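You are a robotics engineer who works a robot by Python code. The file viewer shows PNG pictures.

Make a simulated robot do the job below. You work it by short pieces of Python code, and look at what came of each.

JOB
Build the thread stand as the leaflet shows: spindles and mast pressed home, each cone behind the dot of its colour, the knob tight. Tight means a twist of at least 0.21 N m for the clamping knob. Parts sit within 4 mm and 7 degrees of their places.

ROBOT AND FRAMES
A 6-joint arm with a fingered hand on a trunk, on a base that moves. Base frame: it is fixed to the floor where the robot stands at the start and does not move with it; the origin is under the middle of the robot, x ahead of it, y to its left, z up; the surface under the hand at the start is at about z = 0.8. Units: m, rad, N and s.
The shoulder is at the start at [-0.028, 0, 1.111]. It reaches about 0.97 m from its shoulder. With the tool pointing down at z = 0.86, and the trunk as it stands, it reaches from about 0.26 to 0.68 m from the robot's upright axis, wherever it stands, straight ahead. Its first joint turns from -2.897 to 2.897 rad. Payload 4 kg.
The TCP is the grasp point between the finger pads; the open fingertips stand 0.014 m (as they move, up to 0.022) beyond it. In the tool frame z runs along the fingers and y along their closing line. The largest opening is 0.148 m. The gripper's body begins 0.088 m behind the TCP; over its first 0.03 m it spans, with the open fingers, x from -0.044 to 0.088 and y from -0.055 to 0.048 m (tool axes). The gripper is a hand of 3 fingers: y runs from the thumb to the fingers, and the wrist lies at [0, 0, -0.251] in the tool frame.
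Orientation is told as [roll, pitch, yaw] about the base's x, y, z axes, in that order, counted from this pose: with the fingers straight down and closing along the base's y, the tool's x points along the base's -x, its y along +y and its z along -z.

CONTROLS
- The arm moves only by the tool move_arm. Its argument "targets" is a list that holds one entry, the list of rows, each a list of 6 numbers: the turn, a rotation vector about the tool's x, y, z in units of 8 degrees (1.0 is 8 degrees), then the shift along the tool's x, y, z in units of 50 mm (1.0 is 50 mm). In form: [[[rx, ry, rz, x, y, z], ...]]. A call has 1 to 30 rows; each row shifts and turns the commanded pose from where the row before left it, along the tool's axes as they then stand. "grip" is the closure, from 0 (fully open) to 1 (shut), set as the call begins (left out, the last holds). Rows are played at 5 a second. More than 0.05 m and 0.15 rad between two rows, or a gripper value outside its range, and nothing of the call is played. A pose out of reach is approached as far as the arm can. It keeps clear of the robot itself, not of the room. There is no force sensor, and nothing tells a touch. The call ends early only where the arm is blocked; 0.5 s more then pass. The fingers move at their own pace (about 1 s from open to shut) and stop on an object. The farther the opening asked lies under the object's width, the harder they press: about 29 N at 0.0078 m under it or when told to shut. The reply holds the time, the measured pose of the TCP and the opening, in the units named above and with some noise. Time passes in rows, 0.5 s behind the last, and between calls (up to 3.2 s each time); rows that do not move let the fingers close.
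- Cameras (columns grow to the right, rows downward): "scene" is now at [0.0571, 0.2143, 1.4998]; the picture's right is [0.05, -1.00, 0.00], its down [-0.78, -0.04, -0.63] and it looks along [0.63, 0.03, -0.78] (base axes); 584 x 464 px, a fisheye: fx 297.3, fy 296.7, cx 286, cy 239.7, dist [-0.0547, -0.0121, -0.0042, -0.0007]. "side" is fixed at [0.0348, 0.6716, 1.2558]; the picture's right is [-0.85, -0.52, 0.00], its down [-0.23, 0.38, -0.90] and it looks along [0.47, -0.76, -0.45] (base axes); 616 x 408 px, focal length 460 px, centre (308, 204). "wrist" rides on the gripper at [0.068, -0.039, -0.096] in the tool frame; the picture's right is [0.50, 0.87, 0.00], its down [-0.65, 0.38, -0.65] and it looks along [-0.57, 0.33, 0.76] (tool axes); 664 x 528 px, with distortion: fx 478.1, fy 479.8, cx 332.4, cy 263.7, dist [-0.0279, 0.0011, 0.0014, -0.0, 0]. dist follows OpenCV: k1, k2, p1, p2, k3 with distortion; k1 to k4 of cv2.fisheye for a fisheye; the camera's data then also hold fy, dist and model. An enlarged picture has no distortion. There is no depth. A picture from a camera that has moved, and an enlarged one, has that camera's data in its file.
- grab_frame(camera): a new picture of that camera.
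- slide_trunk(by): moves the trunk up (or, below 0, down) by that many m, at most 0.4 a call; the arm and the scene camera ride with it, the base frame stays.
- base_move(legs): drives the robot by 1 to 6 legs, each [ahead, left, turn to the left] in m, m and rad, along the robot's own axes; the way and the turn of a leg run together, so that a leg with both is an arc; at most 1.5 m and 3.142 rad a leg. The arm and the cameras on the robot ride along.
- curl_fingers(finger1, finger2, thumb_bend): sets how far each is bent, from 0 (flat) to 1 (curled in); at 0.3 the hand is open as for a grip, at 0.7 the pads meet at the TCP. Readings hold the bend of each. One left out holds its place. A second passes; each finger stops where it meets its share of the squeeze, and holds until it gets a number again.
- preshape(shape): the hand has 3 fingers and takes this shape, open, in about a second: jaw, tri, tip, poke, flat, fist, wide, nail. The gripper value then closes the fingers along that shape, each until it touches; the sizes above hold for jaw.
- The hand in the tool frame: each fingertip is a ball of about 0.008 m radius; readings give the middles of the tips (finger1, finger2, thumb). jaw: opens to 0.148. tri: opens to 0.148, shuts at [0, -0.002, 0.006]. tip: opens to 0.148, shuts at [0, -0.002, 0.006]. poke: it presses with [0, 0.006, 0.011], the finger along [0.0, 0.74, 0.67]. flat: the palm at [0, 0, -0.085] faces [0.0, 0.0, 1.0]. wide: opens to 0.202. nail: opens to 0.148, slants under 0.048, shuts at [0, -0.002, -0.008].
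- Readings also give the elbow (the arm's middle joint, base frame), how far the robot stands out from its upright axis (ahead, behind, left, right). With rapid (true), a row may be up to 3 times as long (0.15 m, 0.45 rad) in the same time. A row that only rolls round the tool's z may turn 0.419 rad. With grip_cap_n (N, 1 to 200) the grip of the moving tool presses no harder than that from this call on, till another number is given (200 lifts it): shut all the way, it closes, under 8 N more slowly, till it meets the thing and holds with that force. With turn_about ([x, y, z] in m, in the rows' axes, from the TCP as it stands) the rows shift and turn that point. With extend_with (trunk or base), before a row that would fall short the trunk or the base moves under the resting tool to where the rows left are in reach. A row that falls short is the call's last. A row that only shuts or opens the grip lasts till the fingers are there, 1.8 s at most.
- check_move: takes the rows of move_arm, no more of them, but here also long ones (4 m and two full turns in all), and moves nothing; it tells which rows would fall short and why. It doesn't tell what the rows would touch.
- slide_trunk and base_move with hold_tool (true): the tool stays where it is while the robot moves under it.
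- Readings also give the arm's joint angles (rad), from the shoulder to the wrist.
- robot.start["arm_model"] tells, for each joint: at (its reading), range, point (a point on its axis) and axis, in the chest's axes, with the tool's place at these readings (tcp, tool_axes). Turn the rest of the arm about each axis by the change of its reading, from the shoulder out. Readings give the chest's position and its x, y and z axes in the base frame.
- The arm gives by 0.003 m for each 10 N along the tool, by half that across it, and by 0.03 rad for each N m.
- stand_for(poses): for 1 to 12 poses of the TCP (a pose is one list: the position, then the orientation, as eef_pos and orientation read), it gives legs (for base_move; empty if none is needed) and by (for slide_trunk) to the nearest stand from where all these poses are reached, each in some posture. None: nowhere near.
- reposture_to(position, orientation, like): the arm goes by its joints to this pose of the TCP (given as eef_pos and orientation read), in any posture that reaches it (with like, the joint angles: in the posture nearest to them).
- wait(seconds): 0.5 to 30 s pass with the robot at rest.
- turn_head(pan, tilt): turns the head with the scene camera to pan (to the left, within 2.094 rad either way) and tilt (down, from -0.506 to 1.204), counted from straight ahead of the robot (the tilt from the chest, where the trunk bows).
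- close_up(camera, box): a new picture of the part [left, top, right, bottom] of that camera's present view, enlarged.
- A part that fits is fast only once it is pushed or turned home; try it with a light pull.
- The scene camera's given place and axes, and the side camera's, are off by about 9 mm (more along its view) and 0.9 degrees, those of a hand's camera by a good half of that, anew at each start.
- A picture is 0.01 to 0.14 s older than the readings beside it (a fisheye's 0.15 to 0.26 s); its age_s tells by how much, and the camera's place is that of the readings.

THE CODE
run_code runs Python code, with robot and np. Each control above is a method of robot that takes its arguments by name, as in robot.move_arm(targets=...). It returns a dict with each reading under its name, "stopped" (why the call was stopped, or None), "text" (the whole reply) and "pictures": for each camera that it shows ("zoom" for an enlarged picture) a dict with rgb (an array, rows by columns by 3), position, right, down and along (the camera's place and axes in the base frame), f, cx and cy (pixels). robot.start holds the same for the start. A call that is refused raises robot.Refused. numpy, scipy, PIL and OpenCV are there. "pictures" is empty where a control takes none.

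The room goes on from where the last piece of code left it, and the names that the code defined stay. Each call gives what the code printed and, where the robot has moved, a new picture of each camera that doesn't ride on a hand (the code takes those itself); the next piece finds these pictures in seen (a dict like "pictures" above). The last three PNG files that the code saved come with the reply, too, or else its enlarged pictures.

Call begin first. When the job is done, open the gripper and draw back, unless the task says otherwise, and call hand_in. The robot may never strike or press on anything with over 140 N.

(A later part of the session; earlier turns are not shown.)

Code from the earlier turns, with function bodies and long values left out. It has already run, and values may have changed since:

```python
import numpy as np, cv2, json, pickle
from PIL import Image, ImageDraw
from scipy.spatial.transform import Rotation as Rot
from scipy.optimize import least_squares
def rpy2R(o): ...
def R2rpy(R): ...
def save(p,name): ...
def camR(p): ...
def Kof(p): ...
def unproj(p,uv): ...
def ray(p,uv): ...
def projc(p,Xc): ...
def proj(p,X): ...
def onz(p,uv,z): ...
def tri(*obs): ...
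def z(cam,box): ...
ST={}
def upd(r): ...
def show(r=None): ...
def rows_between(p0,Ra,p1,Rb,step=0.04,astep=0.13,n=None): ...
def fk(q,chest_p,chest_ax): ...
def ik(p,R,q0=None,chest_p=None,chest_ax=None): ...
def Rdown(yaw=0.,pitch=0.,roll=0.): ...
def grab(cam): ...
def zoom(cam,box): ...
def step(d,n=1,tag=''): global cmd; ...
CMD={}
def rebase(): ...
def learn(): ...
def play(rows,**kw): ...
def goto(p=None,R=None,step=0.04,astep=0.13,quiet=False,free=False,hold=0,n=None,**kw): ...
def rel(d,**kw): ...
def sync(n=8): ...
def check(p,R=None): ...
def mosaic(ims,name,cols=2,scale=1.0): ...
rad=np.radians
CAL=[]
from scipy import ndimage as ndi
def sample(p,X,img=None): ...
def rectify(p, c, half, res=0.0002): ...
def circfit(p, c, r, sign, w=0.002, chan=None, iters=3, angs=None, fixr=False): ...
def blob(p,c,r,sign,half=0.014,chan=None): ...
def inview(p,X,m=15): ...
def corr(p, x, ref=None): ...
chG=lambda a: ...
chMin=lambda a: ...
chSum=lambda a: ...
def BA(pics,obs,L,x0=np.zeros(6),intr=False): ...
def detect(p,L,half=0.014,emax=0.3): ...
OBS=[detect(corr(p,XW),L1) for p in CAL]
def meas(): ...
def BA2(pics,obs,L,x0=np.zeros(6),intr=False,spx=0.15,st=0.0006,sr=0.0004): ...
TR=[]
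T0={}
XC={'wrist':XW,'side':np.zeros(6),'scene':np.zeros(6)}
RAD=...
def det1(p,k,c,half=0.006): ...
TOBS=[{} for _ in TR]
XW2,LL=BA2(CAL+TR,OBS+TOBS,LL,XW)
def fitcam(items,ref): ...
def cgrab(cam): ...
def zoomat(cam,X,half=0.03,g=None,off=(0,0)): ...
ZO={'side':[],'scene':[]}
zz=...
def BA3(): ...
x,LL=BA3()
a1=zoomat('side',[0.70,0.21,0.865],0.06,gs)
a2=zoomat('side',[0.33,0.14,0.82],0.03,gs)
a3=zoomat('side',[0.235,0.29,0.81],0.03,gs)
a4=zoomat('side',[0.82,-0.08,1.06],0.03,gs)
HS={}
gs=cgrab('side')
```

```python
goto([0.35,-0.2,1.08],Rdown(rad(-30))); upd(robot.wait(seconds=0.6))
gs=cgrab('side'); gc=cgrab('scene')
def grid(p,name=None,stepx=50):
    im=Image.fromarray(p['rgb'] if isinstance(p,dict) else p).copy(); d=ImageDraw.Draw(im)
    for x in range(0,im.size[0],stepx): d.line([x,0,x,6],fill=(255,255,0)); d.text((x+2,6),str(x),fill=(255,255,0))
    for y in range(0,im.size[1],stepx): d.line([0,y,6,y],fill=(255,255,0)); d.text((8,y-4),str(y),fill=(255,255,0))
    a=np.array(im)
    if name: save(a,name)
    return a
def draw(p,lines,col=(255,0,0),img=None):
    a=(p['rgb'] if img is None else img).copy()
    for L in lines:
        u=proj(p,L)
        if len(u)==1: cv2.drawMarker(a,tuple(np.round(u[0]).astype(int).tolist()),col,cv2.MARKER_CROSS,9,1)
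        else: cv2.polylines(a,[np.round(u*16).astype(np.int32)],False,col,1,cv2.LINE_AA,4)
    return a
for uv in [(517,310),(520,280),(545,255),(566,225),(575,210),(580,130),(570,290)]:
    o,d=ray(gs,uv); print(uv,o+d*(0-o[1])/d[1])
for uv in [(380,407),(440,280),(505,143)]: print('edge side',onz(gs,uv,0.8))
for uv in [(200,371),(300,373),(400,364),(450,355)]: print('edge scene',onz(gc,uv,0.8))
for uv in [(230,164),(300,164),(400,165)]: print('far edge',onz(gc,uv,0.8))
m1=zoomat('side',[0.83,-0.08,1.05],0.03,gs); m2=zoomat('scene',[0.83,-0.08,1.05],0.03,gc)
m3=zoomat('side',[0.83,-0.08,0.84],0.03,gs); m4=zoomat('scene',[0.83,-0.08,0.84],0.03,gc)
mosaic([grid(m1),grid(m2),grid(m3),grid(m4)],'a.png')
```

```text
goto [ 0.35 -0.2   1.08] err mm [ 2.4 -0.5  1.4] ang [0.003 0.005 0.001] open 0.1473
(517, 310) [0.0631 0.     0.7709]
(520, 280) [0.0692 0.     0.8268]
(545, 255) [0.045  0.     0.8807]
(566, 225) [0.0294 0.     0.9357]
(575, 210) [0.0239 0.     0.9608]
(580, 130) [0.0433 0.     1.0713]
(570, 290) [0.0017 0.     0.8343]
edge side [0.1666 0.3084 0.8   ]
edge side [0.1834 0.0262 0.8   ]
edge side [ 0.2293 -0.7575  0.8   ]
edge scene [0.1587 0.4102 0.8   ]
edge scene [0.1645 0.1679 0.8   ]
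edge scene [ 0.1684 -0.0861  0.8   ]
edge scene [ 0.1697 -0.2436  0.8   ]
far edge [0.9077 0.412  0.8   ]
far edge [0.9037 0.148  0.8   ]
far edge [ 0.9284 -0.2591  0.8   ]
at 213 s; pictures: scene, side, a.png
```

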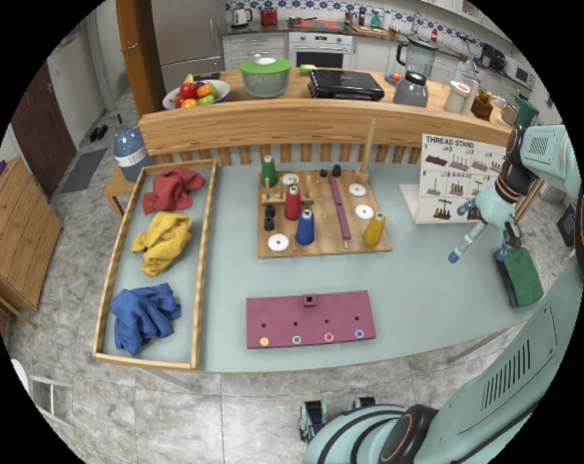

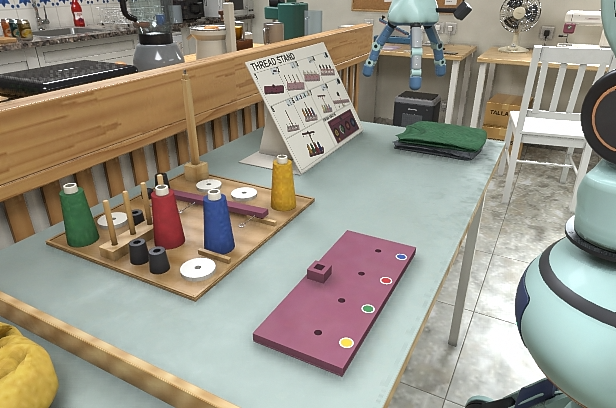

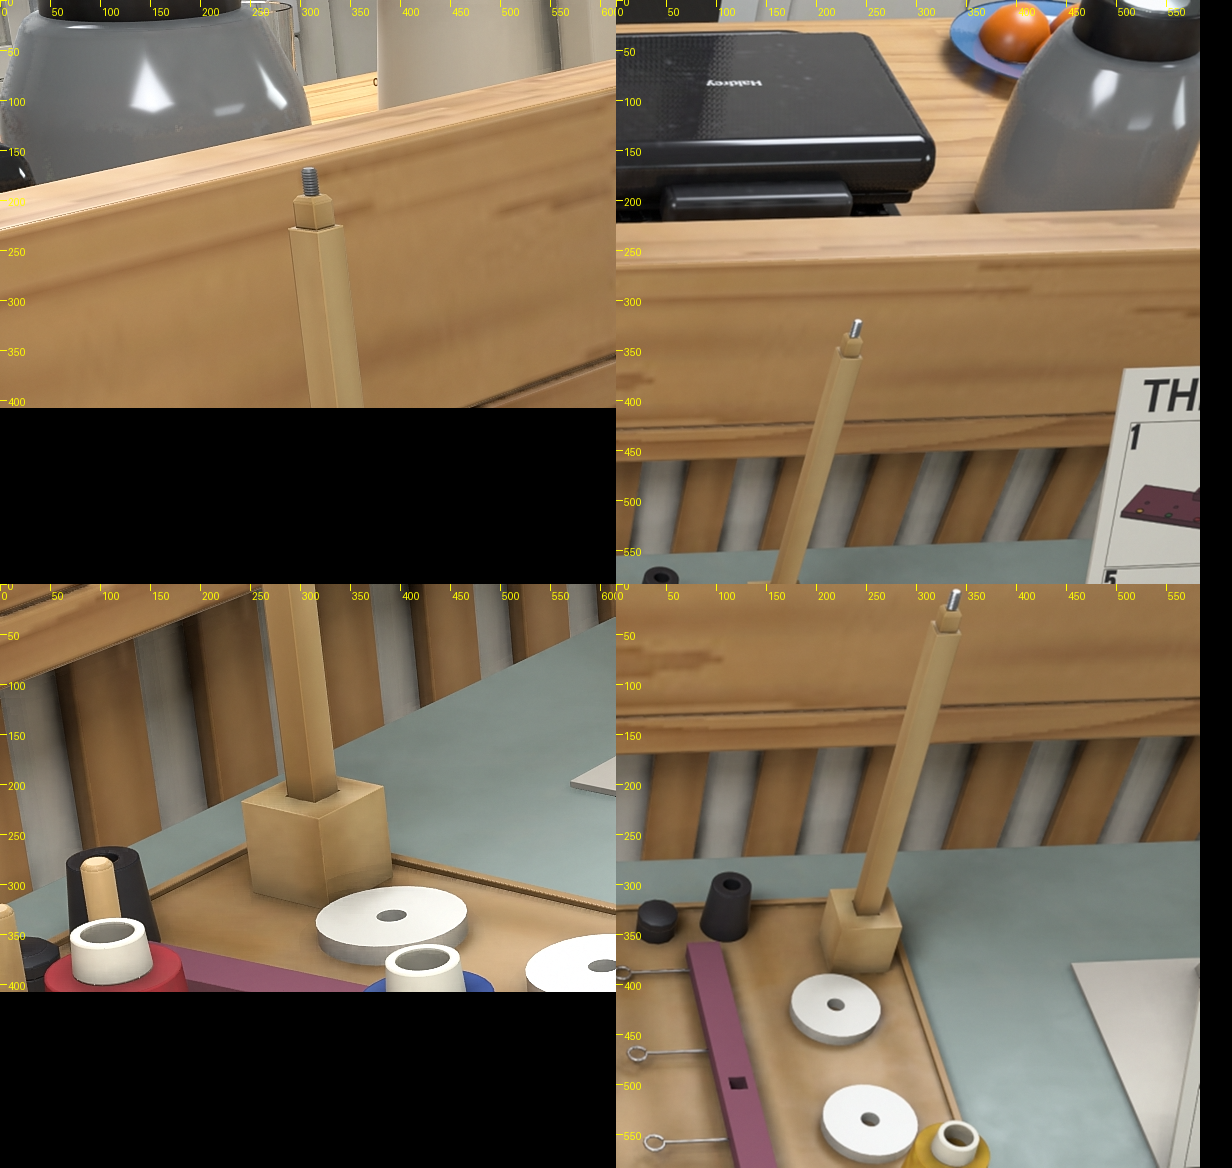

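```python
print(tri((m1,(310,168)),(m2,(242,320))), tri((m3,(313,209)),(m4,(252,324))))
def basemove(dx,dy,dth=0.0,**kw):
    r=upd(robot.base_move(legs=[[dx,dy,dth]],**kw)); upd(robot.wait(seconds=0.6)); 
    print('base',r['robot x, y, heading'],r['stopped'],'rpy',ST['r']['orientation']); rebase(); return r
def baseto(x,y,**kw):
    bx,by,th=ST['r']['robot x, y, heading']; d=Rot.from_euler('z',-th).apply([x-bx,y-by,0])
    return basemove(float(d[0]),float(d[1]),float(-th),**kw)
print(CMD)
baseto(0.06,0.15); print(ST['r']['text']); sync(8)
def lm_err(p,keys):
    out=[]
    for k in keys:
        if inview(p,LL[k],25):
            u,r_,e,s=det1(p,k,LL[k],0.008)
            if e<0.3 and abs(r_-RAD[k][0])<0.0007: out.append((k,np.round((onz(p,u,LL[k][2])-LL[k])[:2]*1000,1).tolist()))
    return out
goto([0.36,0.0,1.0],Rdown(rad(40))); upd(robot.wait(seconds=0.6))
print(lm_err(cgrab('wrist'),LL.keys())); print(lm_err(cgrab('scene'),['d0','d1','disc1','h0','h1']))
```

```text
(array([ 0.8125, -0.0659,  1.0672]), [0.0006, 0.0006]) (array([ 0.8154, -0.0685,  0.8446]), [0.0001, 0.0001])
{'p': array([ 0.35, -0.2 ,  1.08]), 'R': array([[-0.866,  0.5  ,  0.   ],
       [ 0.5  ,  0.866, -0.   ],
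       [ 0.   , -0.   , -1.   ]]), 'n': 25}
base [0.064, 0.1445, -0.004] None rpy [-0.004, 0.003, -0.522]
t: 215.4
eef_pos: [0.4122, -0.0568, 1.0822]
orientation: [-0.004, 0.003, -0.522]
opening: 0.1473
shape: jaw
bend: [0.3, 0.3, 0.3]
fingertips: [[0.0708, 0.0406, 0.0065], [-0.0711, 0.0406, 0.0058], [-0.0005, -0.0818, 0.0062]]
joint angles: [0.525, 0.068, 0.0, 1.887, 0.08, 1.063, -1.606]
elbow: [0.1398, 0.1125, 1.4668]
trunk travel left (down, up): [-0.26, 0.057]
robot x, y, heading: [0.0641, 0.1448, -0.004]
stands out: [0.444, 0.288, 0.334, 0.283]
chest position: [0.0012, 0.1446, 1.1127]
chest axes: [[0.9892, 0.0, -0.1465], [0.0, 1.0, 0.0], [0.1465, 0.0, 0.9892]]
head pan, tilt: [0.002, 0.948]
sync mm [-0.4  0.1 -0.7] sd [0.7 0.2 0.6]
goto [0.36 0.   1.  ] err mm [ 0.2  0.6 -1.6] ang [ 0.002  0.002 -0.   ] open 0.1473
[('h0', [-0.5, -1.0]), ('d0', [-0.5, -0.8]), ('h1', [-0.6, -0.8]), ('d1', [-0.5, -0.9]), ('h2', [-0.6, -0.9]), ('d2', [-0.6, -0.9]), ('h3', [-0.7, -1.0]), ('blue', [-0.3, -0.8]), ('holdA', [-0.3, -0.4])]
[('h0', [1.3, 1.7])]
at 222 s; pictures: scene, side
```

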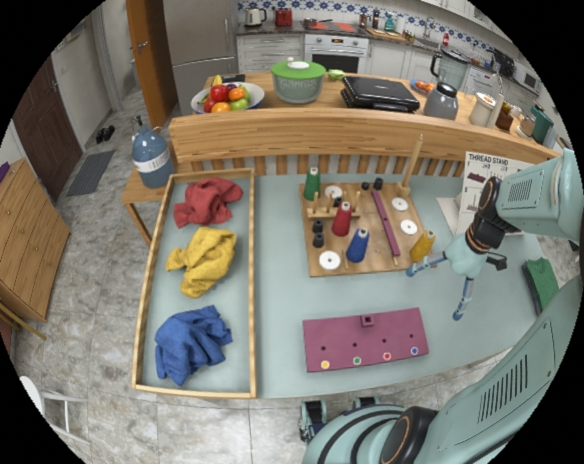

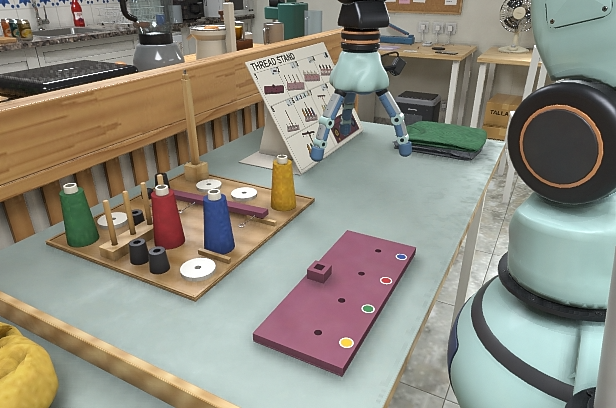

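```python
def sync(n=6):
    es=[]
    for i in range(n):
        rel([0,0,0.003 if i%2==0 else -0.003],quiet=True); es.append(ST['p']-CMD['p'])
    m=np.mean(es,0); CMD['p']=CMD['p']+m; CMD['n']=n
    upd(robot.wait(seconds=0.6)); ea=Rot.from_matrix(ST['R']@CMD['R'].T).as_rotvec(); CMD['R']=ST['R'].copy()
    print('sync mm',np.round(m*1000,1),'sd',np.round(np.std(es,0)*1000,1),'rot',np.round(ea,4))
goto([0.42,0.1,1.14],Rdown(rad(-30)))
r=upd(robot.slide_trunk(by=-0.12)); rebase(); print(r['text']); sync()
for P in [[0.698,0.257,0.90],[0.705,0.132,0.90],[0.698,0.257,0.99],[0.705,0.132,0.99],[0.282,0.255,0.89],[0.287,0.177,0.89],[0.292,0.099,0.89],[0.297,0.022,0.89],[0.287,0.177,0.83]]:
    print(P,check(P,Rdown(rad(-10))).split('\n')[0][:250], ik(np.array(P),Rdown(rad(-10))))
```

```text
goto [0.42 0.1  1.14] err mm [1.2 0.1 1.2] ang [-0.005 -0.002 -0.008] open 0.1473
t: 226.5
eef_pos: [0.4204, 0.0991, 1.0198]
orientation: [0.0, -0.003, -0.527]
opening: 0.1473
shape: jaw
bend: [0.3, 0.3, 0.3]
fingertips: [[0.0708, 0.0406, 0.0065], [-0.0711, 0.0406, 0.0058], [-0.0005, -0.0818, 0.0062]]
joint angles: [0.127, -0.129, 0.0, 1.878, 0.024, 1.194, -1.178]
elbow: [0.0863, 0.1441, 1.365]
trunk travel left (down, up): [-0.14, 0.177]
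robot x, y, heading: [0.0641, 0.1448, -0.004]
stands out: [0.452, 0.316, 0.334, 0.26]
chest position: [-0.0063, 0.144, 0.9974]
chest axes: [[0.9799, 0.0, -0.1994], [0.0, 1.0, 0.0], [0.1994, 0.0, 0.9799]]
head pan, tilt: [0.002, 0.949]
sync mm [-0.4  1.2  0.7] sd [0.6 0.5 0.5] rot [0. 0. 0.]
[0.698, 0.257, 0.9] every row is in reach (array([-0.1774,  0.8101,  0.    ,  0.6967, -0.0355,  1.4372, -1.2177]), 1.3938369345019476e-09)
[0.705, 0.132, 0.9] every row is in reach (array([ 0.019 ,  0.7947,  0.    ,  0.7214,  0.0038,  1.4248, -1.4155]), 9.609366085802356e-11)
[0.698, 0.257, 0.99] would fall short: row 4 (row 4: the arm is stretched; short by 0.006 m and 0.0 rad; the last pose is in reach with the trunk moved by 0.05 m; with extend_with the robot looks for a place from which the rows are in reach) (array([-0.1825,  0.9218,  0.    ,  0.211 , -0.0373,  1.8039, -1.2263]), 0.0035181135692375454)
[0.705, 0.132, 0.99] would fall short: row 3 (row 3: the arm is stretched; short by 0.003 m and 0.0 rad; the last pose is in reach with the trunk moved by 0.15 m; with extend_with the robot looks for a place from which the rows are in reach) (array([ 0.0195,  0.9182,  0.    ,  0.211 ,  0.004 ,  1.808 , -1.4145]), 0.001846711563479282)
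[0.282, 0.255, 0.89] every row is in reach (array([-0.4594, -0.2354,  0.    ,  2.4434, -0.1289,  0.7574, -0.851 ]), 1.0315365867705441e-10)
[0.287, 0.177, 0.89] every row is in reach (array([-0.1426, -0.2927,  0.    ,  2.4858, -0.0415,  0.7502, -1.2261]), 1.1226708833268439e-07)
[0.292, 0.099, 0.89] every row is in reach (array([ 0.1904, -0.2737,  0.    ,  2.4678,  0.0554,  0.7511, -1.6235]), 1.7096071270202226e-08)
[0.297, 0.022, 0.89] every row is in reach (array([ 0.4725, -0.1884,  0.    ,  2.393 ,  0.1318,  0.7622, -1.9563]), 1.0983666732776062e-07)
[0.287, 0.177, 0.83] every row is in reach (array([-0.1356, -0.1333,  0.    ,  2.5599, -0.0545,  0.5168, -1.216 ]), 2.2908573551274187e-06)
at 230 s; pictures: scene, side
```

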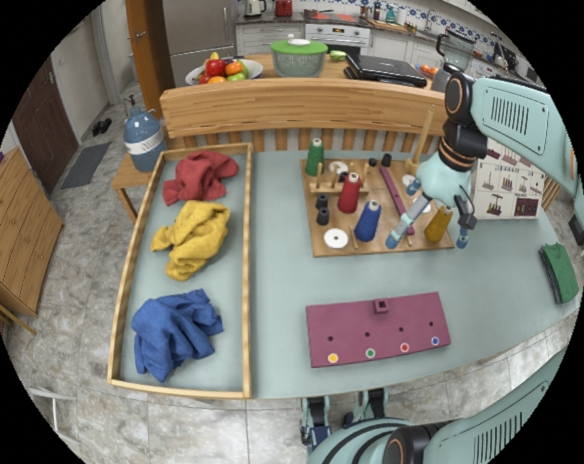

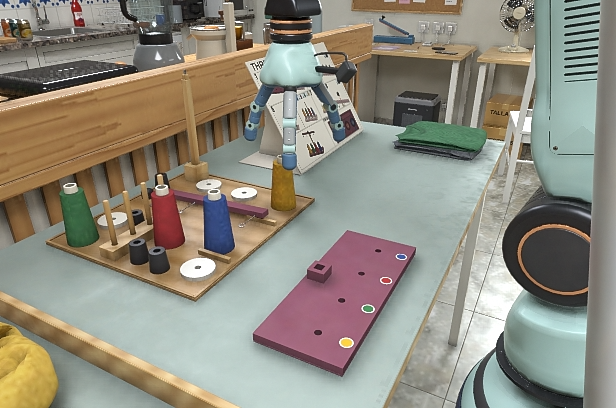

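```python
lib6 = r'''
def edge_search(p,P,T,w,avg=2):
    u=proj(p,P); u2=proj(p,P+T*1e-3); t=u2-u; t/=np.linalg.norm(t,axis=1,keepdims=True)+1e-12; n=np.c_[-t[:,1],t[:,0]]
    sc=p['f']/((P-p['position'])@p['along'])   # px per m
    wp=np.maximum(w*sc,2.0)
    ss=np.linspace(-1,1,81); img=p['rgb'].astype(np.float32); H,W=img.shape[:2]
    acc=0
    for a in np.linspace(-avg,avg,5):
        m=(u[:,None,:]+n[:,None,:]*(ss[None,:,None]*wp[:,None,None])+t[:,None,:]*a).astype(np.float32)
        acc=acc+cv2.remap(img,m[...,0],m[...,1],cv2.INTER_LINEAR,borderMode=cv2.BORDER_REPLICATE)
    sig=max(1.0,1.0/(np.median(wp)/40))
    g=np.linalg.norm(ndi.gaussian_filter1d(acc/5,sig,axis=1,order=1,mode='nearest'),axis=2)*(40/wp[:,None])
    k=(g*(1-0.3*ss**2)).argmax(1); st=g[np.arange(len(k)),k]
    f=u+n*(ss[k]*wp)[:,None]
    ok=(k>1)&(k<79)&(f[:,0]>3)&(f[:,0]<W-3)&(f[:,1]>3)&(f[:,1]<H-3)&(st>2.0)
    return f,n,sc,ok
def efit(model,x0,pics,ws=(0.003,0.0015,0.0008),prior=None,fs=0.15,verbose=False):
    x=np.array(x0,float)
    for w in ws:
        D_=[edge_search(p,*model(x,p),w) for p in pics]
        def f(v):
            res=[(((proj(p,model(v,p)[0])-d[0])*d[1]).sum(1)/d[2]*1000)[d[3]] for p,d in zip(pics,D_)]
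            if prior is not None: res.append(np.array(prior(v),float))
            return np.concatenate(res)
        s=least_squares(f,x,loss='cauchy',f_scale=max(fs,w*1000/6),x_scale=1e-3); x=s.x
    i=0; info=[]
    for d in D_:
        m=int(d[3].sum()); e=np.abs(s.fun[i:i+m]); i+=m; info.append((m,len(d[3]),round(float(np.mean(e<0.25)),2) if m else 0))
    return x,info
def sil(A,B,ra,rb,p,n=20):
    A=np.array(A,float); B=np.array(B,float); L=np.linalg.norm(B-A); d=(B-A)/L; s=np.linspace(0,1,n)[:,None]
    ax=A+(B-A)*s; r=ra+(rb-ra)*s; v=p['position']-ax; h=v@d; v=v-h[:,None]*d; Dd=np.linalg.norm(v,axis=1,keepdims=True); v=v/Dd
    c=np.clip((r+(rb-ra)/L*h[:,None])/Dd,-1,1); sn=np.sqrt(1-c*c); wv=np.cross(d,v)
    P=np.r_[ax+r*(c*v+sn*wv),ax+r*(c*v-sn*wv)]
    return P,np.tile(d,(2*n,1))
def circ(C,d,r,p=None,part='all',n=24,span=75):
    C=np.array(C,float); d=np.array(d,float)/np.linalg.norm(d)
    v=(p['position']-C) if p is not None else np.array([1.,0.1,0]); v=v-(v@d)*d; v/=np.linalg.norm(v); wv=np.cross(d,v)
    th={'all':np.linspace(0,2*np.pi,n,endpoint=False),'near':rad(np.linspace(-span,span,n)),'far':np.pi+rad(np.linspace(-span,span,n))}[part][:,None]
    return C+r*(np.cos(th)*v+np.sin(th)*wv), -np.sin(th)*v+np.cos(th)*wv
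def seg(A,B,n=12,m=0.08):
    A=np.array(A,float); B=np.array(B,float); s=np.linspace(m,1-m,n)[:,None]; return A+(B-A)*s, np.tile((B-A)/np.linalg.norm(B-A),(n,1))
def cat(*a): return np.concatenate([i[0] for i in a]),np.concatenate([i[1] for i in a])
def dots(p,P,col=(255,0,0),img=None):
    a=(p['rgb'] if img is None else img).copy()
    for u in proj(p,P):
        if np.all(np.abs(u)<5000): cv2.circle(a,(int(round(u[0]*16)),int(round(u[1]*16))),18,col,-1,cv2.LINE_AA,4)
    return a
'''
open('lib6.py','w').write(lib6); exec(lib6)
goto([0.62,0.24,1.0],Rdown(rad(-30)),grip=0.0); upd(robot.wait(seconds=0.6))
gs=cgrab('side'); gw=cgrab('wrist')
pics=[zoomat('side',[0.70,0.21,0.865],0.06,gs), zoomat('wrist',[0.70,0.21,0.87],0.07,gw)]
def spm(x,p): return sil([x[0],x[1],0.835],[x[2],x[3],0.905],x[4],x[4],p)
ims=[p['rgb'] for p in pics]; SP={}
for k in ['sp1','sp2','sp3']:
    c=T0[k]; x,info=efit(spm,[c[0],c[1],c[0],c[1],0.005],pics); print(k,x,info); SP[k]=x
    ims=[dots(p,spm(x,p)[0],img=i) for p,i in zip(pics,ims)]
mosaic([grid(i) for i in ims],'a.png')
```

```text
goto [0.62 0.24 1.  ] err mm [-0.5 -1.  -1.5] ang [-0.001  0.01   0.005] open 0.1473
sp1 [0.6974 0.2577 0.6973 0.2578 0.0049] [(40, 40, 0.97), (40, 40, 0.62)]
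sp2 [0.6992 0.2164 0.6991 0.2164 0.0049] [(40, 40, 0.88), (40, 40, 0.85)]
sp3 [0.7005 0.1757 0.7004 0.1756 0.0049] [(40, 40, 1.0), (37, 40, 0.84)]
at 233 s; pictures: scene, side, a.png
```

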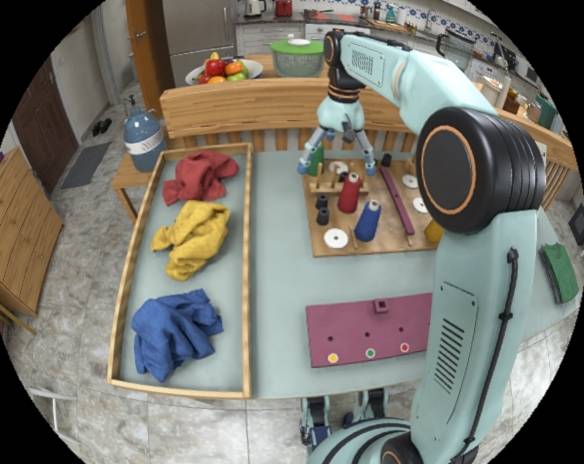

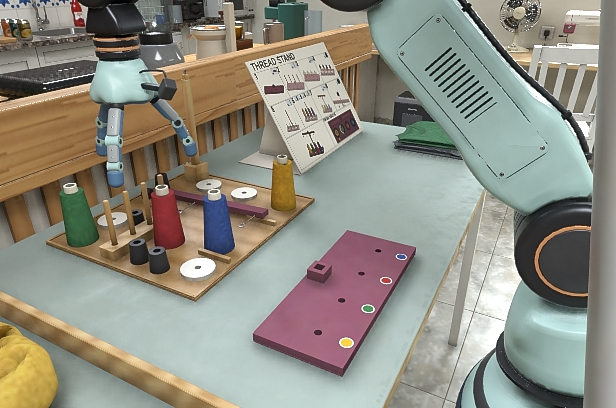

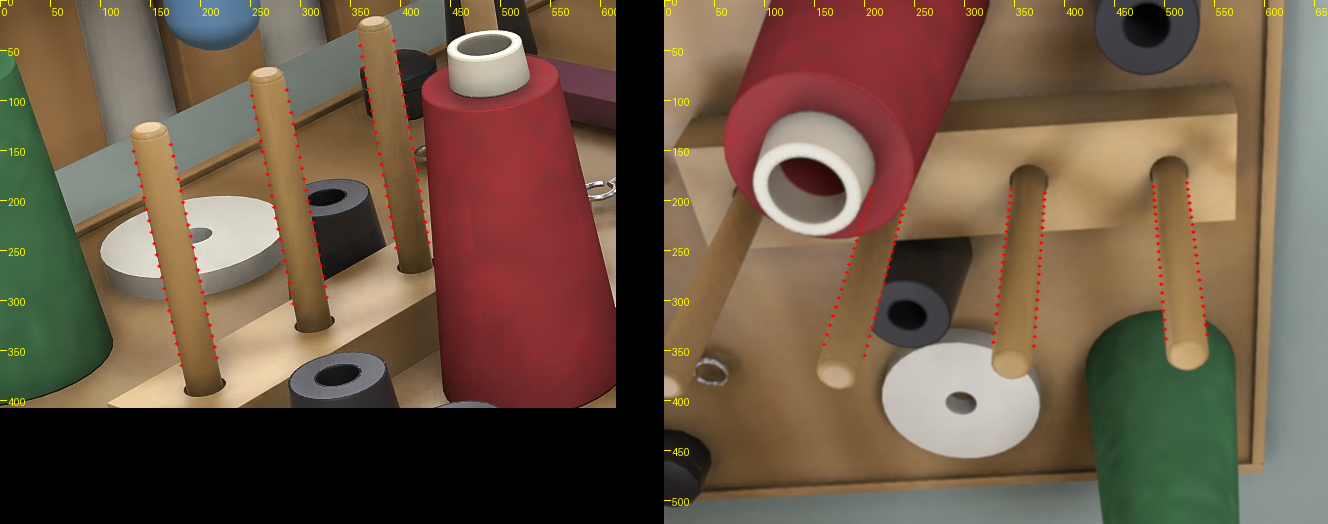

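```python
def tips(): return np.array(ST['r']['fingertips'])
def grip(g,n=4,**kw):
    play([[0]*6]*n,grip=g,**kw); r=ST['r']; print('grip',g,'open',r['opening'],'bend',r['bend'],'tips',r['fingertips'])
def settle(t=0.6): upd(robot.wait(seconds=t))
Y0=rad(-30)
goto([0.6975,0.2577,0.95],Rdown(Y0),grip=0.82,step=0.03); settle()
goto([0.6975,0.2577,0.895],step=0.012); settle()
a=zoomat('side',CMD['p'],0.06); b=cgrab('wrist')
grip(1.0,6,grip_cap_n=30)
c=zoomat('side',CMD['p'],0.06); d=cgrab('wrist')
mosaic([a,b,c,d],'a.png')
```

```text
goto [0.6975 0.2577 0.95  ] err mm [-2.2  0.5 -2.2] ang [0.004 0.008 0.005] open 0.0835
goto [0.6975 0.2577 0.895 ] err mm [ 0.4  0.9 -1.9] ang [0.002 0.008 0.006] open 0.0259
grip 1.0 open 0.005 bend [0.69, 0.7, 0.69] tips [[0.0083, 0.0052, 0.0053], [-0.0078, 0.0053, 0.0047], [0.0005, -0.0073, 0.0048]]
at 239 s; pictures: scene, side, a.png
```

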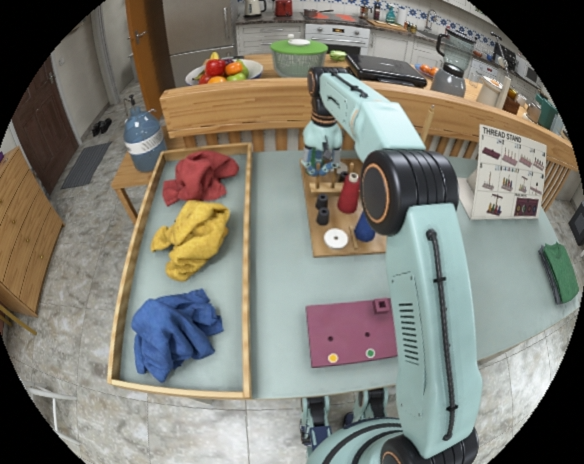

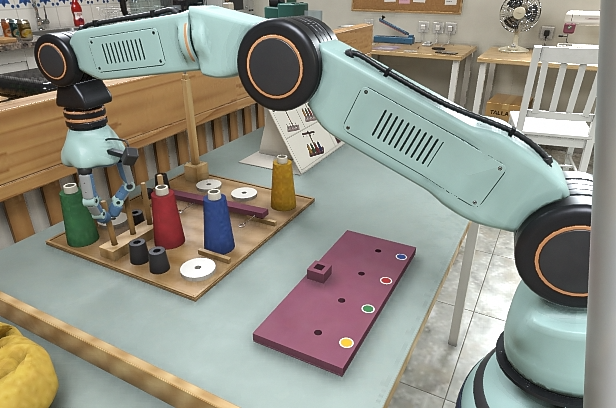

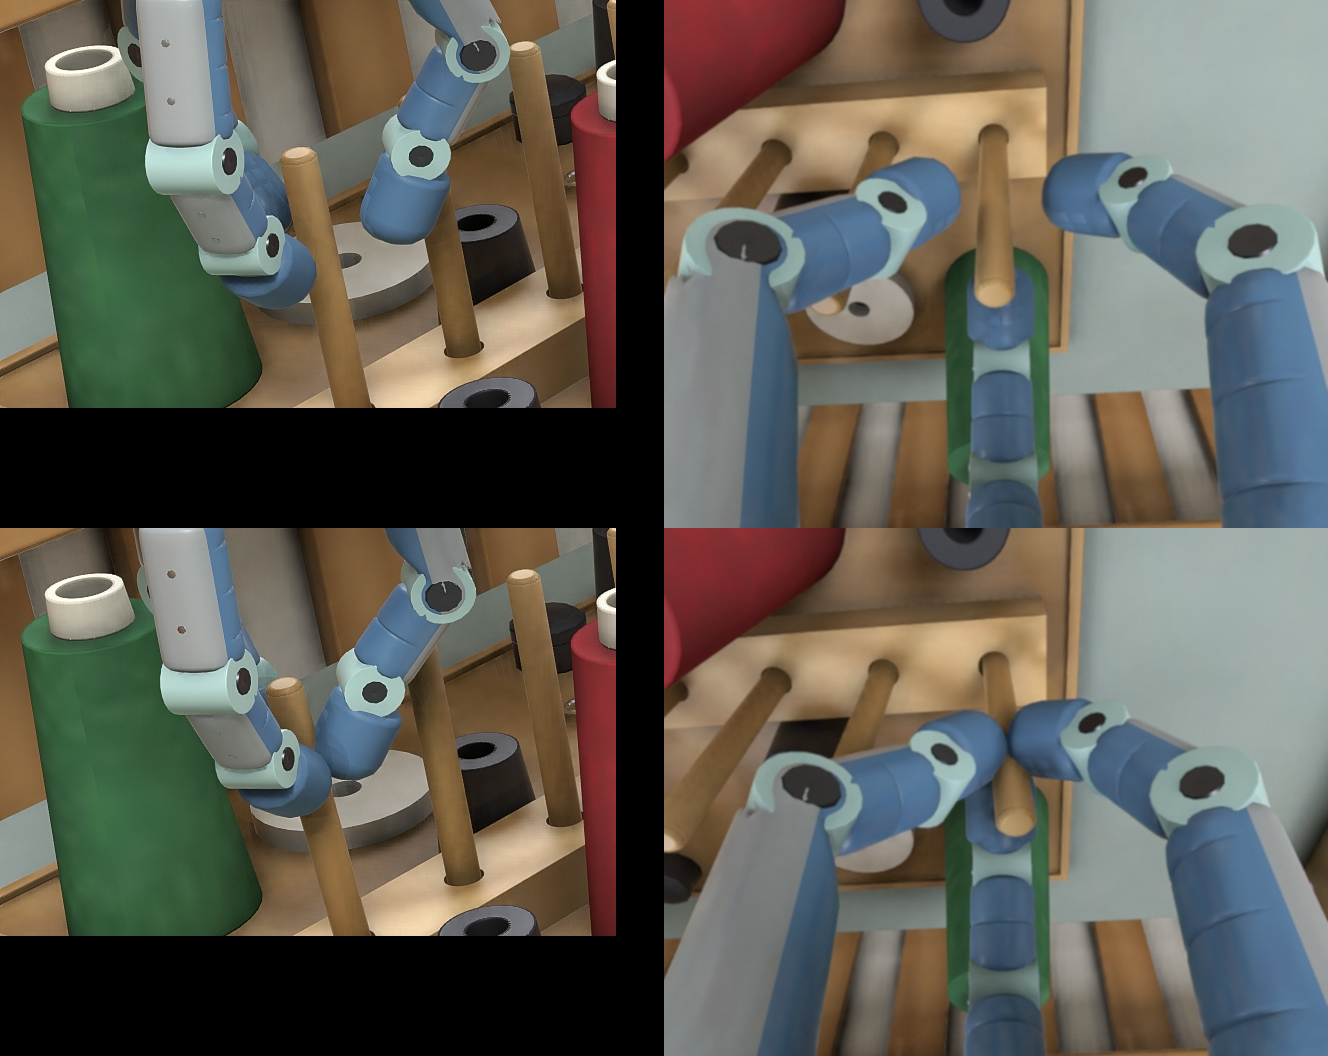

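```python
def spm2(x,p): return cat(sil([x[0]+(x[2]-x[0])*0,x[1],0.832],[x[0]+(x[2]-x[0])*0.5,x[1]+(x[3]-x[1])*0.5,0.870],0.0049,0.0049,p,14), sil([x[0]+(x[2]-x[0])*0.9,x[1]+(x[3]-x[1])*0.9,0.9004],[x[2],x[3],0.908],0.0049,0.0049,p,6))
pics=[zoomat('side',[0.698,0.258,0.87],0.05), zoomat('wrist',[0.698,0.258,0.87],0.05)]
x,info=efit(spm2,[0.6975,0.258,0.698,0.262],pics); print(x,info, ST['p'], ST['r']['fingertips'])
mosaic([dots(p,spm2(x,p)[0]) for p in pics],'a.png')
```

```text
[0.698  0.2579 0.6975 0.2618] [(40, 40, 0.88), (36, 40, 0.81)] [0.698  0.2586 0.8933] [[0.0083, 0.0052, 0.0053], [-0.0078, 0.0053, 0.0047], [0.0005, -0.0073, 0.0048]]
at 239 s; pictures: a.png
```

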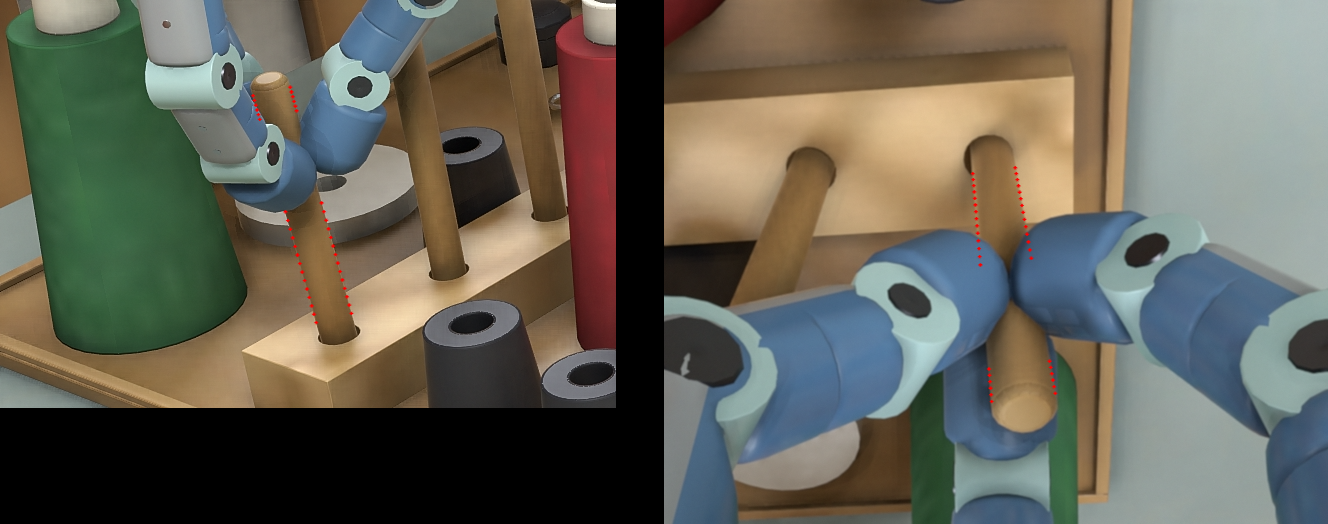

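```python
def msp(show=None):
    pics=[zoomat('side',[0.698,0.258,0.87],0.05), zoomat('wrist',[0.698,0.258,0.87],0.05)]
    x,info=efit(spm2,[0.6975,0.258,0.698,0.260],pics); print(x,info, ST['p'])
    mosaic([dots(p,spm2(x,p)[0]) for p in pics],'a.png')
grip(0.85,5); msp()
grip(1.0,8,grip_cap_n=8); msp()
grip(1.0,5,grip_cap_n=14); msp()
```

```text
grip 0.85 open 0.0223 bend [0.64, 0.64, 0.64] tips [[0.016, 0.0108, 0.0061], [-0.017, 0.0105, 0.0062], [-0.0002, -0.0199, 0.0058]]
[0.6985 0.2558 0.6981 0.256 ] [(39, 40, 1.0), (40, 40, 0.68)] [0.698  0.2586 0.8934]
grip 1.0 open 0.0064 bend [0.69, 0.68, 0.69] tips [[0.0089, 0.0067, 0.0051], [-0.0102, 0.006, 0.0049], [0.0004, -0.0087, 0.0051]]
[0.6983 0.2578 0.6983 0.2607] [(40, 40, 0.93), (37, 40, 0.76)] [0.698  0.2586 0.8934]
grip 1.0 open 0.006 bend [0.69, 0.69, 0.69] tips [[0.0089, 0.0067, 0.0051], [-0.0102, 0.006, 0.0049], [-0.0005, -0.0084, 0.0046]]
[0.6984 0.2578 0.6983 0.261 ] [(40, 40, 0.88), (35, 40, 0.86)] [0.698  0.2585 0.8934]
at 244 s; pictures: scene, side, a.png
```

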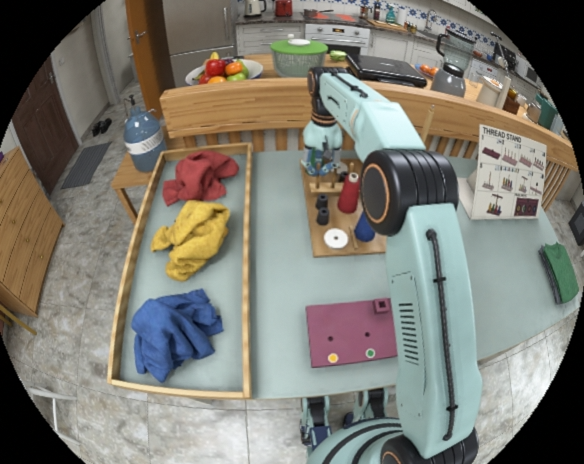

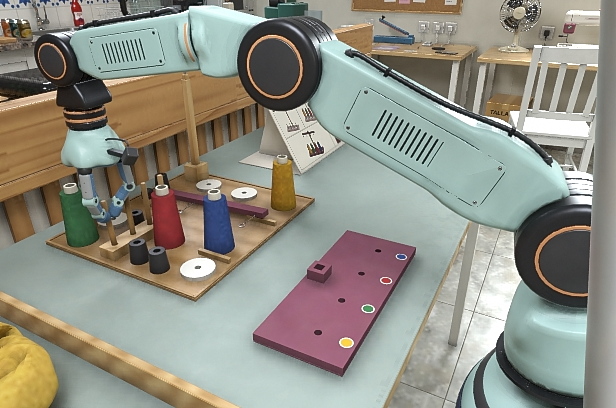

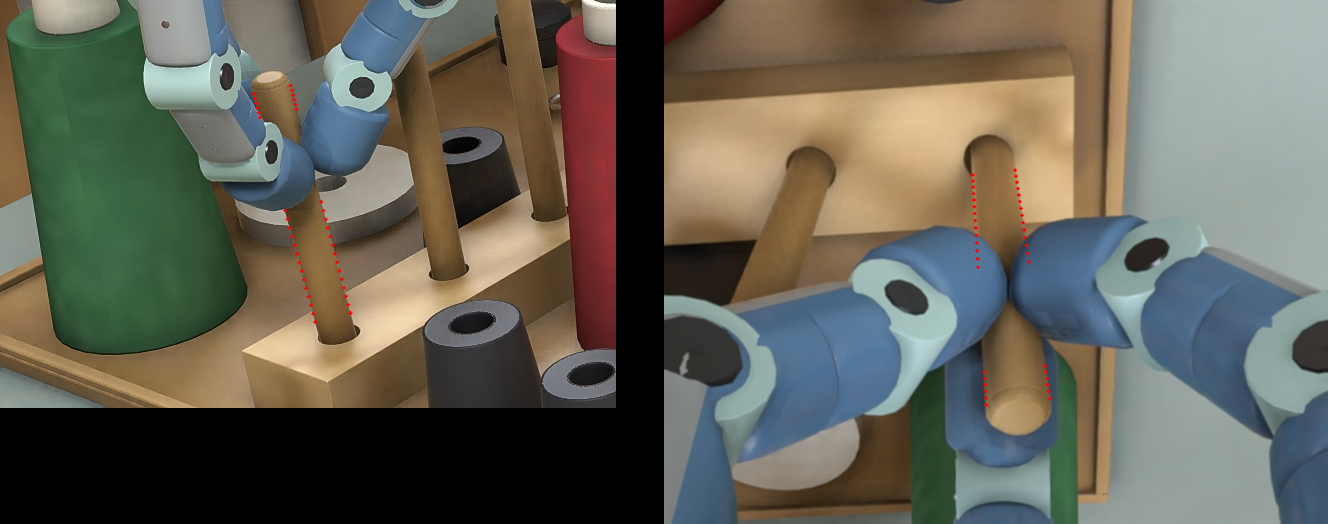

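```python
grip(0.85,5)
rel([0,-0.0038,0]); settle()
grip(1.0,8,grip_cap_n=8); grip(1.0,4,grip_cap_n=25); msp()
```

```text
grip 0.85 open 0.0237 bend [0.64, 0.64, 0.64] tips [[0.0155, 0.0099, 0.0049], [-0.0164, 0.011, 0.0046], [-0.0001, -0.0187, 0.0061]]
goto [0.6975 0.2539 0.895 ] err mm [-0.5  1.2 -0.7] ang [0.003 0.007 0.006] open 0.0237
grip 1.0 open 0.0085 bend [0.69, 0.69, 0.68] tips [[0.0089, 0.0062, 0.0044], [-0.0092, 0.005, 0.0044], [-0.0007, -0.0089, 0.0046]]
grip 1.0 open 0.0091 bend [0.7, 0.7, 0.68] tips [[0.0087, 0.0056, 0.0038], [-0.0077, 0.0054, 0.0039], [0.0007, -0.0086, 0.0042]]
[0.6985 0.2561 0.6947 0.2579] [(40, 40, 0.97), (39, 40, 0.62)] [0.6971 0.2551 0.8942]
at 251 s; pictures: scene, side, a.png
```

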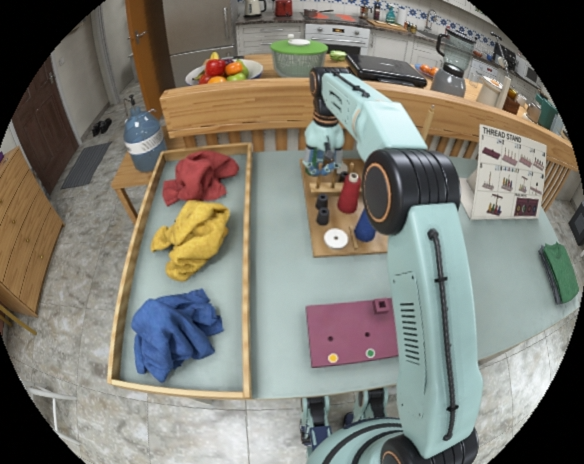

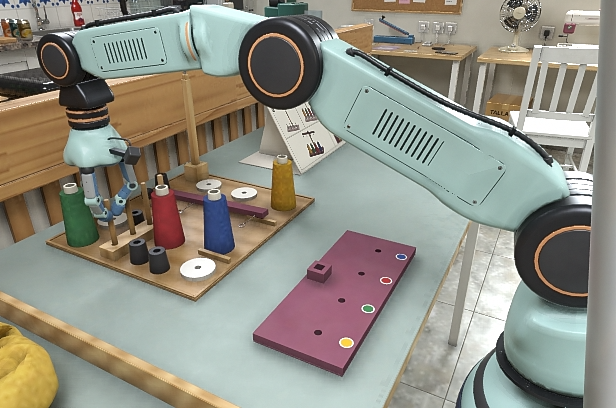

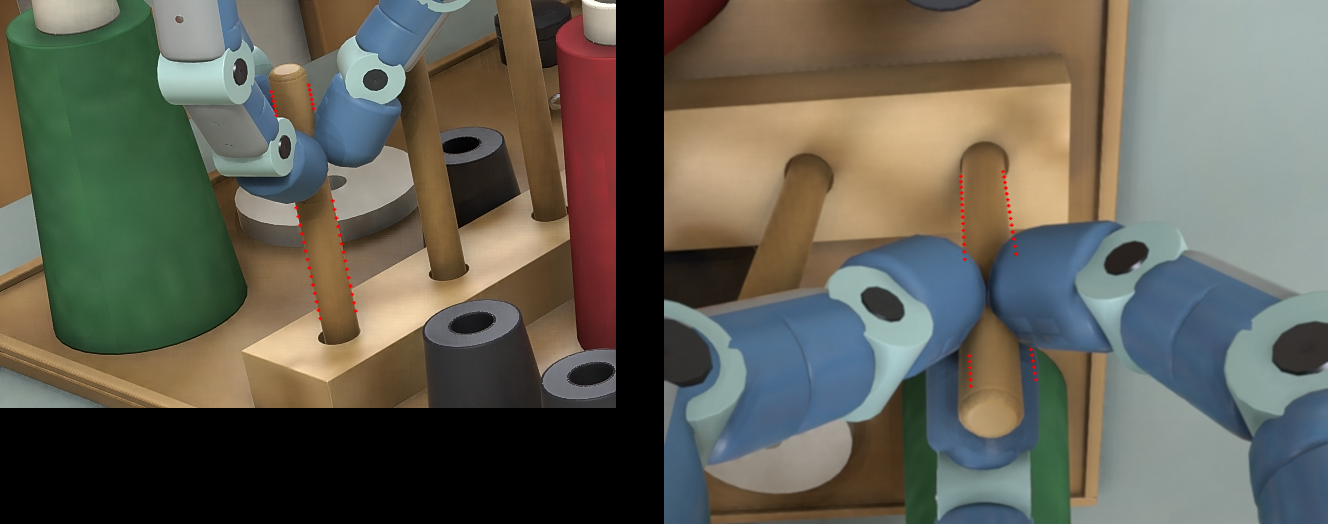

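```python
rel([0,0,0.03],step=0.008); rel([0,0,0.035],step=0.02)
goto([0.50,0.27,0.96],step=0.03)
goto([0.2822,0.2548,0.96],Rdown(rad(-10)),step=0.03)
goto([0.2822,0.2548,0.92],step=0.02); settle()
pics=[zoomat('side',[0.2822,0.2548,0.87],0.07), zoomat('wrist',[0.2822,0.2548,0.86],0.05),zoomat('scene',[0.2822,0.2548,0.86],0.05)]
mosaic([grid(p) for p in pics],'a.png')
```

```text
goto [0.6975 0.2539 0.925 ] err mm [-0.7  0.3 -1. ] ang [0.002 0.006 0.008] open 0.0091
goto [0.6975 0.2539 0.96  ] err mm [-1.8  2.2 -1.9] ang [0.003 0.004 0.006] open 0.0091
goto [0.5  0.27 0.96] err mm [ 0.7  0.9 -1.8] ang [-0.     0.004  0.005] open 0.0087
goto [0.2822 0.2548 0.96  ] err mm [ 0.3  0.  -0.5] ang [0.002 0.004 0.003] open 0.0085
goto [0.2822 0.2548 0.92  ] err mm [-0.6  0.6  0.7] ang [0.003 0.009 0.002] open 0.0085
at 258 s; pictures: scene, side, a.png
```

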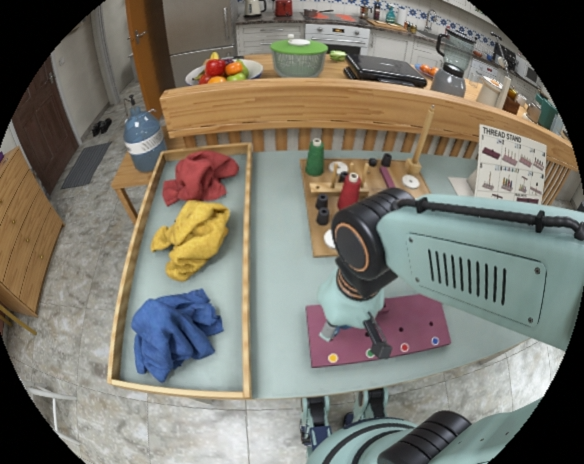

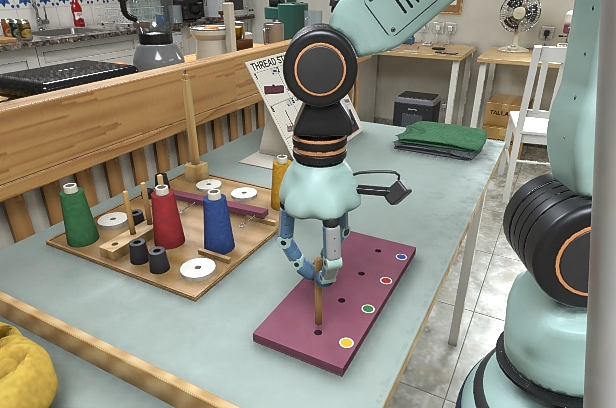

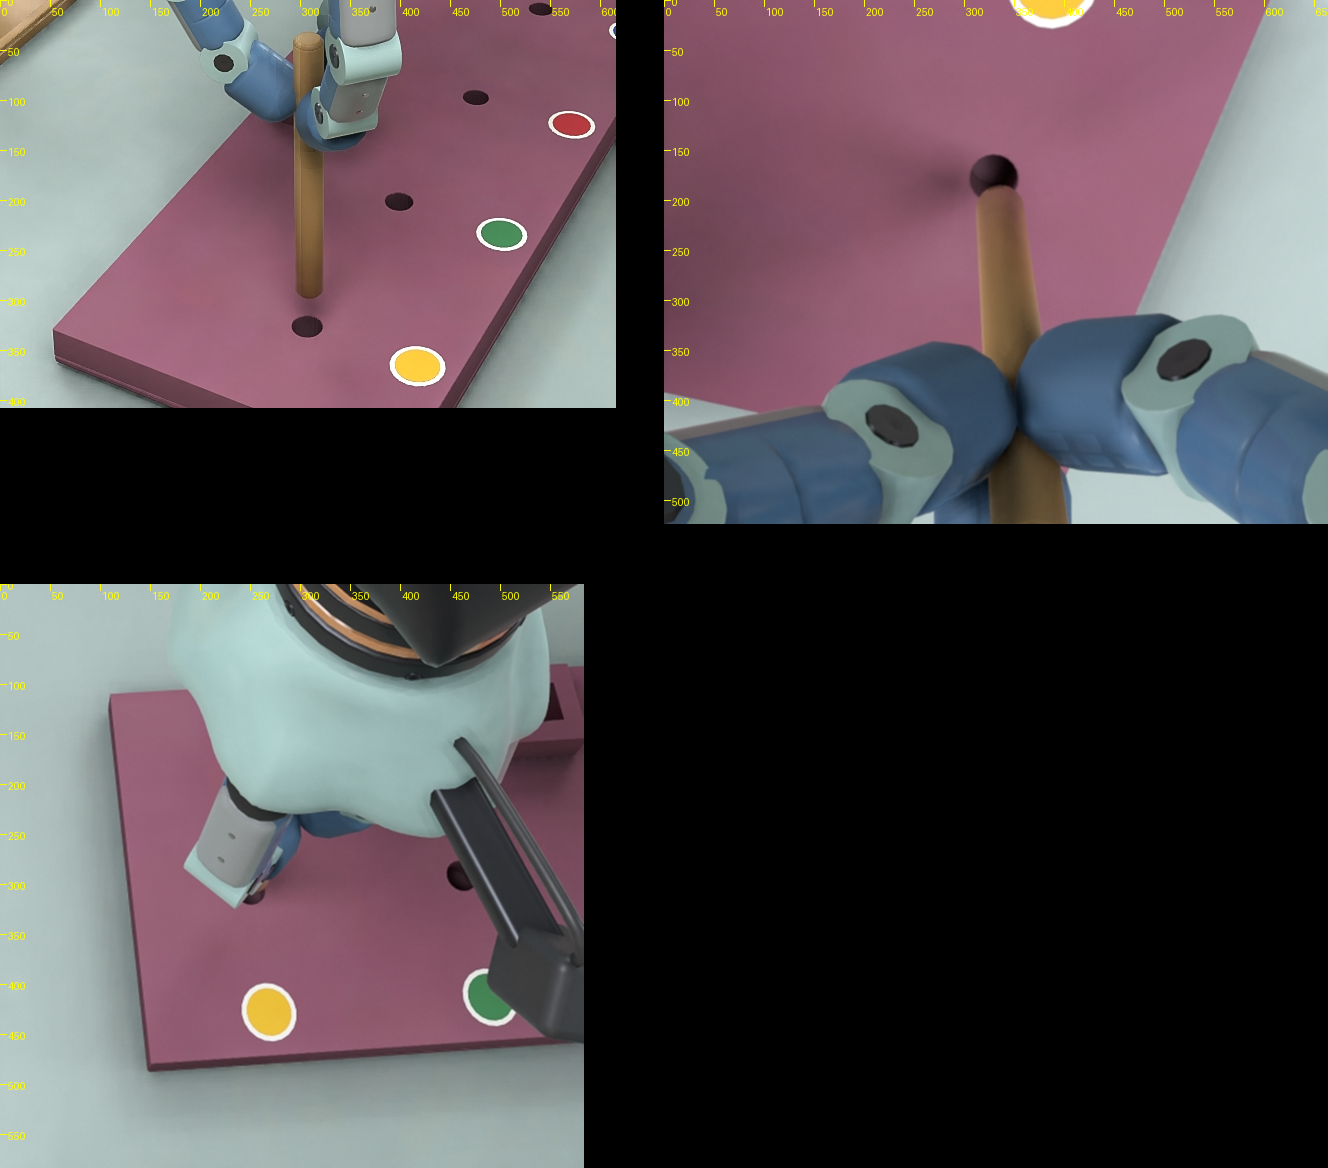

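```python
lib7 = r'''
def shiftcam(p,d):
    q=dict(p); q['position']=p['position']+np.array(d); return q
def anchor(p,C,r,part='near',span=100,ws=(0.002,0.001,0.0005)):
    # shift the camera so that the level circle (C, r) is seen where it is known to be
    m=lambda x,pp: circ([x[0],x[1],C[2]],[0,0,1],r,pp,part,30,span)
    x,info=efit(m,C[:2],[p],ws=ws,fs=0.08)
    return shiftcam(p,[C[0]-x[0],C[1]-x[1],0]),np.round((x-C[:2])*1000,2),info[0]
def axis(x): d=np.array([x[3],x[4],1.]); return np.array(x[:3]),d/np.linalg.norm(d)
def spmodel(x,p):
    B,d=axis(x)
    parts=[sil(B+d*0.004,B+d*0.052,0.00495,0.00495,p,20), circ(B+d*0.0012,d,0.00495,p,'near',10,60)]
    return cat(*parts)
def meas_sp(hk,x0,name='a.png'):
    C=LL[hk]; pics=[zoomat('side',C+[0,0,0.03],0.03), zoomat('wrist',C+[0,0,0.025],0.03)]
    out=[]
    for p in pics:
        q,sh,inf=anchor(p,C,0.00535); out.append(q)
    x,info=efit(spmodel,x0,out,ws=(0.004,0.002,0.001,0.0005),fs=0.08)
    print('bottom-hole mm',np.round((x[:3]-C)*1000,2),'tilt deg',np.round(np.degrees(x[3:5]),2),info,'anchor',sh,inf)
    mosaic([dots(p,np.r_[spmodel(x,p)[0],circ(C,[0,0,1],0.00535,p,'near',14,100)[0]]) for p in out],name)
    return x
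def rot_up(d):
    d=d/np.linalg.norm(d); v=np.cross(d,[0,0,1.]); s=np.linalg.norm(v)
    return Rot.from_rotvec(v/s*np.arcsin(s)).as_matrix() if s>1e-9 else np.eye(3)
def align(B,d,target,fixtilt=True,via=0.004,Rextra=None,**kw):
    # move so that the held point B goes to target and the held axis d stands upright; arrive from above
    dR=rot_up(d) if fixtilt else np.eye(3)
    if Rextra is not None: dR=Rextra@dR
    p=np.array(target)+dR@(CMD['p']-B); R=dR@CMD['R']
    if via: goto(p+[0,0,via],R,quiet=True,step=0.01,astep=0.03,**kw)
    goto(p,R,quiet=True,step=0.004,**kw); settle()
'''
open('lib7.py','w').write(lib7); exec(lib7)
C=LL['h0']
x=meas_sp('h0',[C[0],C[1]+0.001,0.831,0,0])
align(*axis(x),C+[0,0,0.005])
x=meas_sp('h0',[C[0],C[1],C[2]+0.005,0,0])
```

```text
bottom-hole mm [-1.13  0.76 17.1 ] tilt deg [-0.21  1.33] [(50, 50, 0.8), (50, 50, 1.0)] anchor [0.55 0.12] (30, 30, 1.0)
bottom-hole mm [-3.57 -1.8   7.21] tilt deg [4.1  4.35] [(6, 50, 0.67), (16, 50, 0.88)] anchor [0.72 0.95] (30, 30, 1.0)
at 261 s; pictures: scene, side, a.png
```

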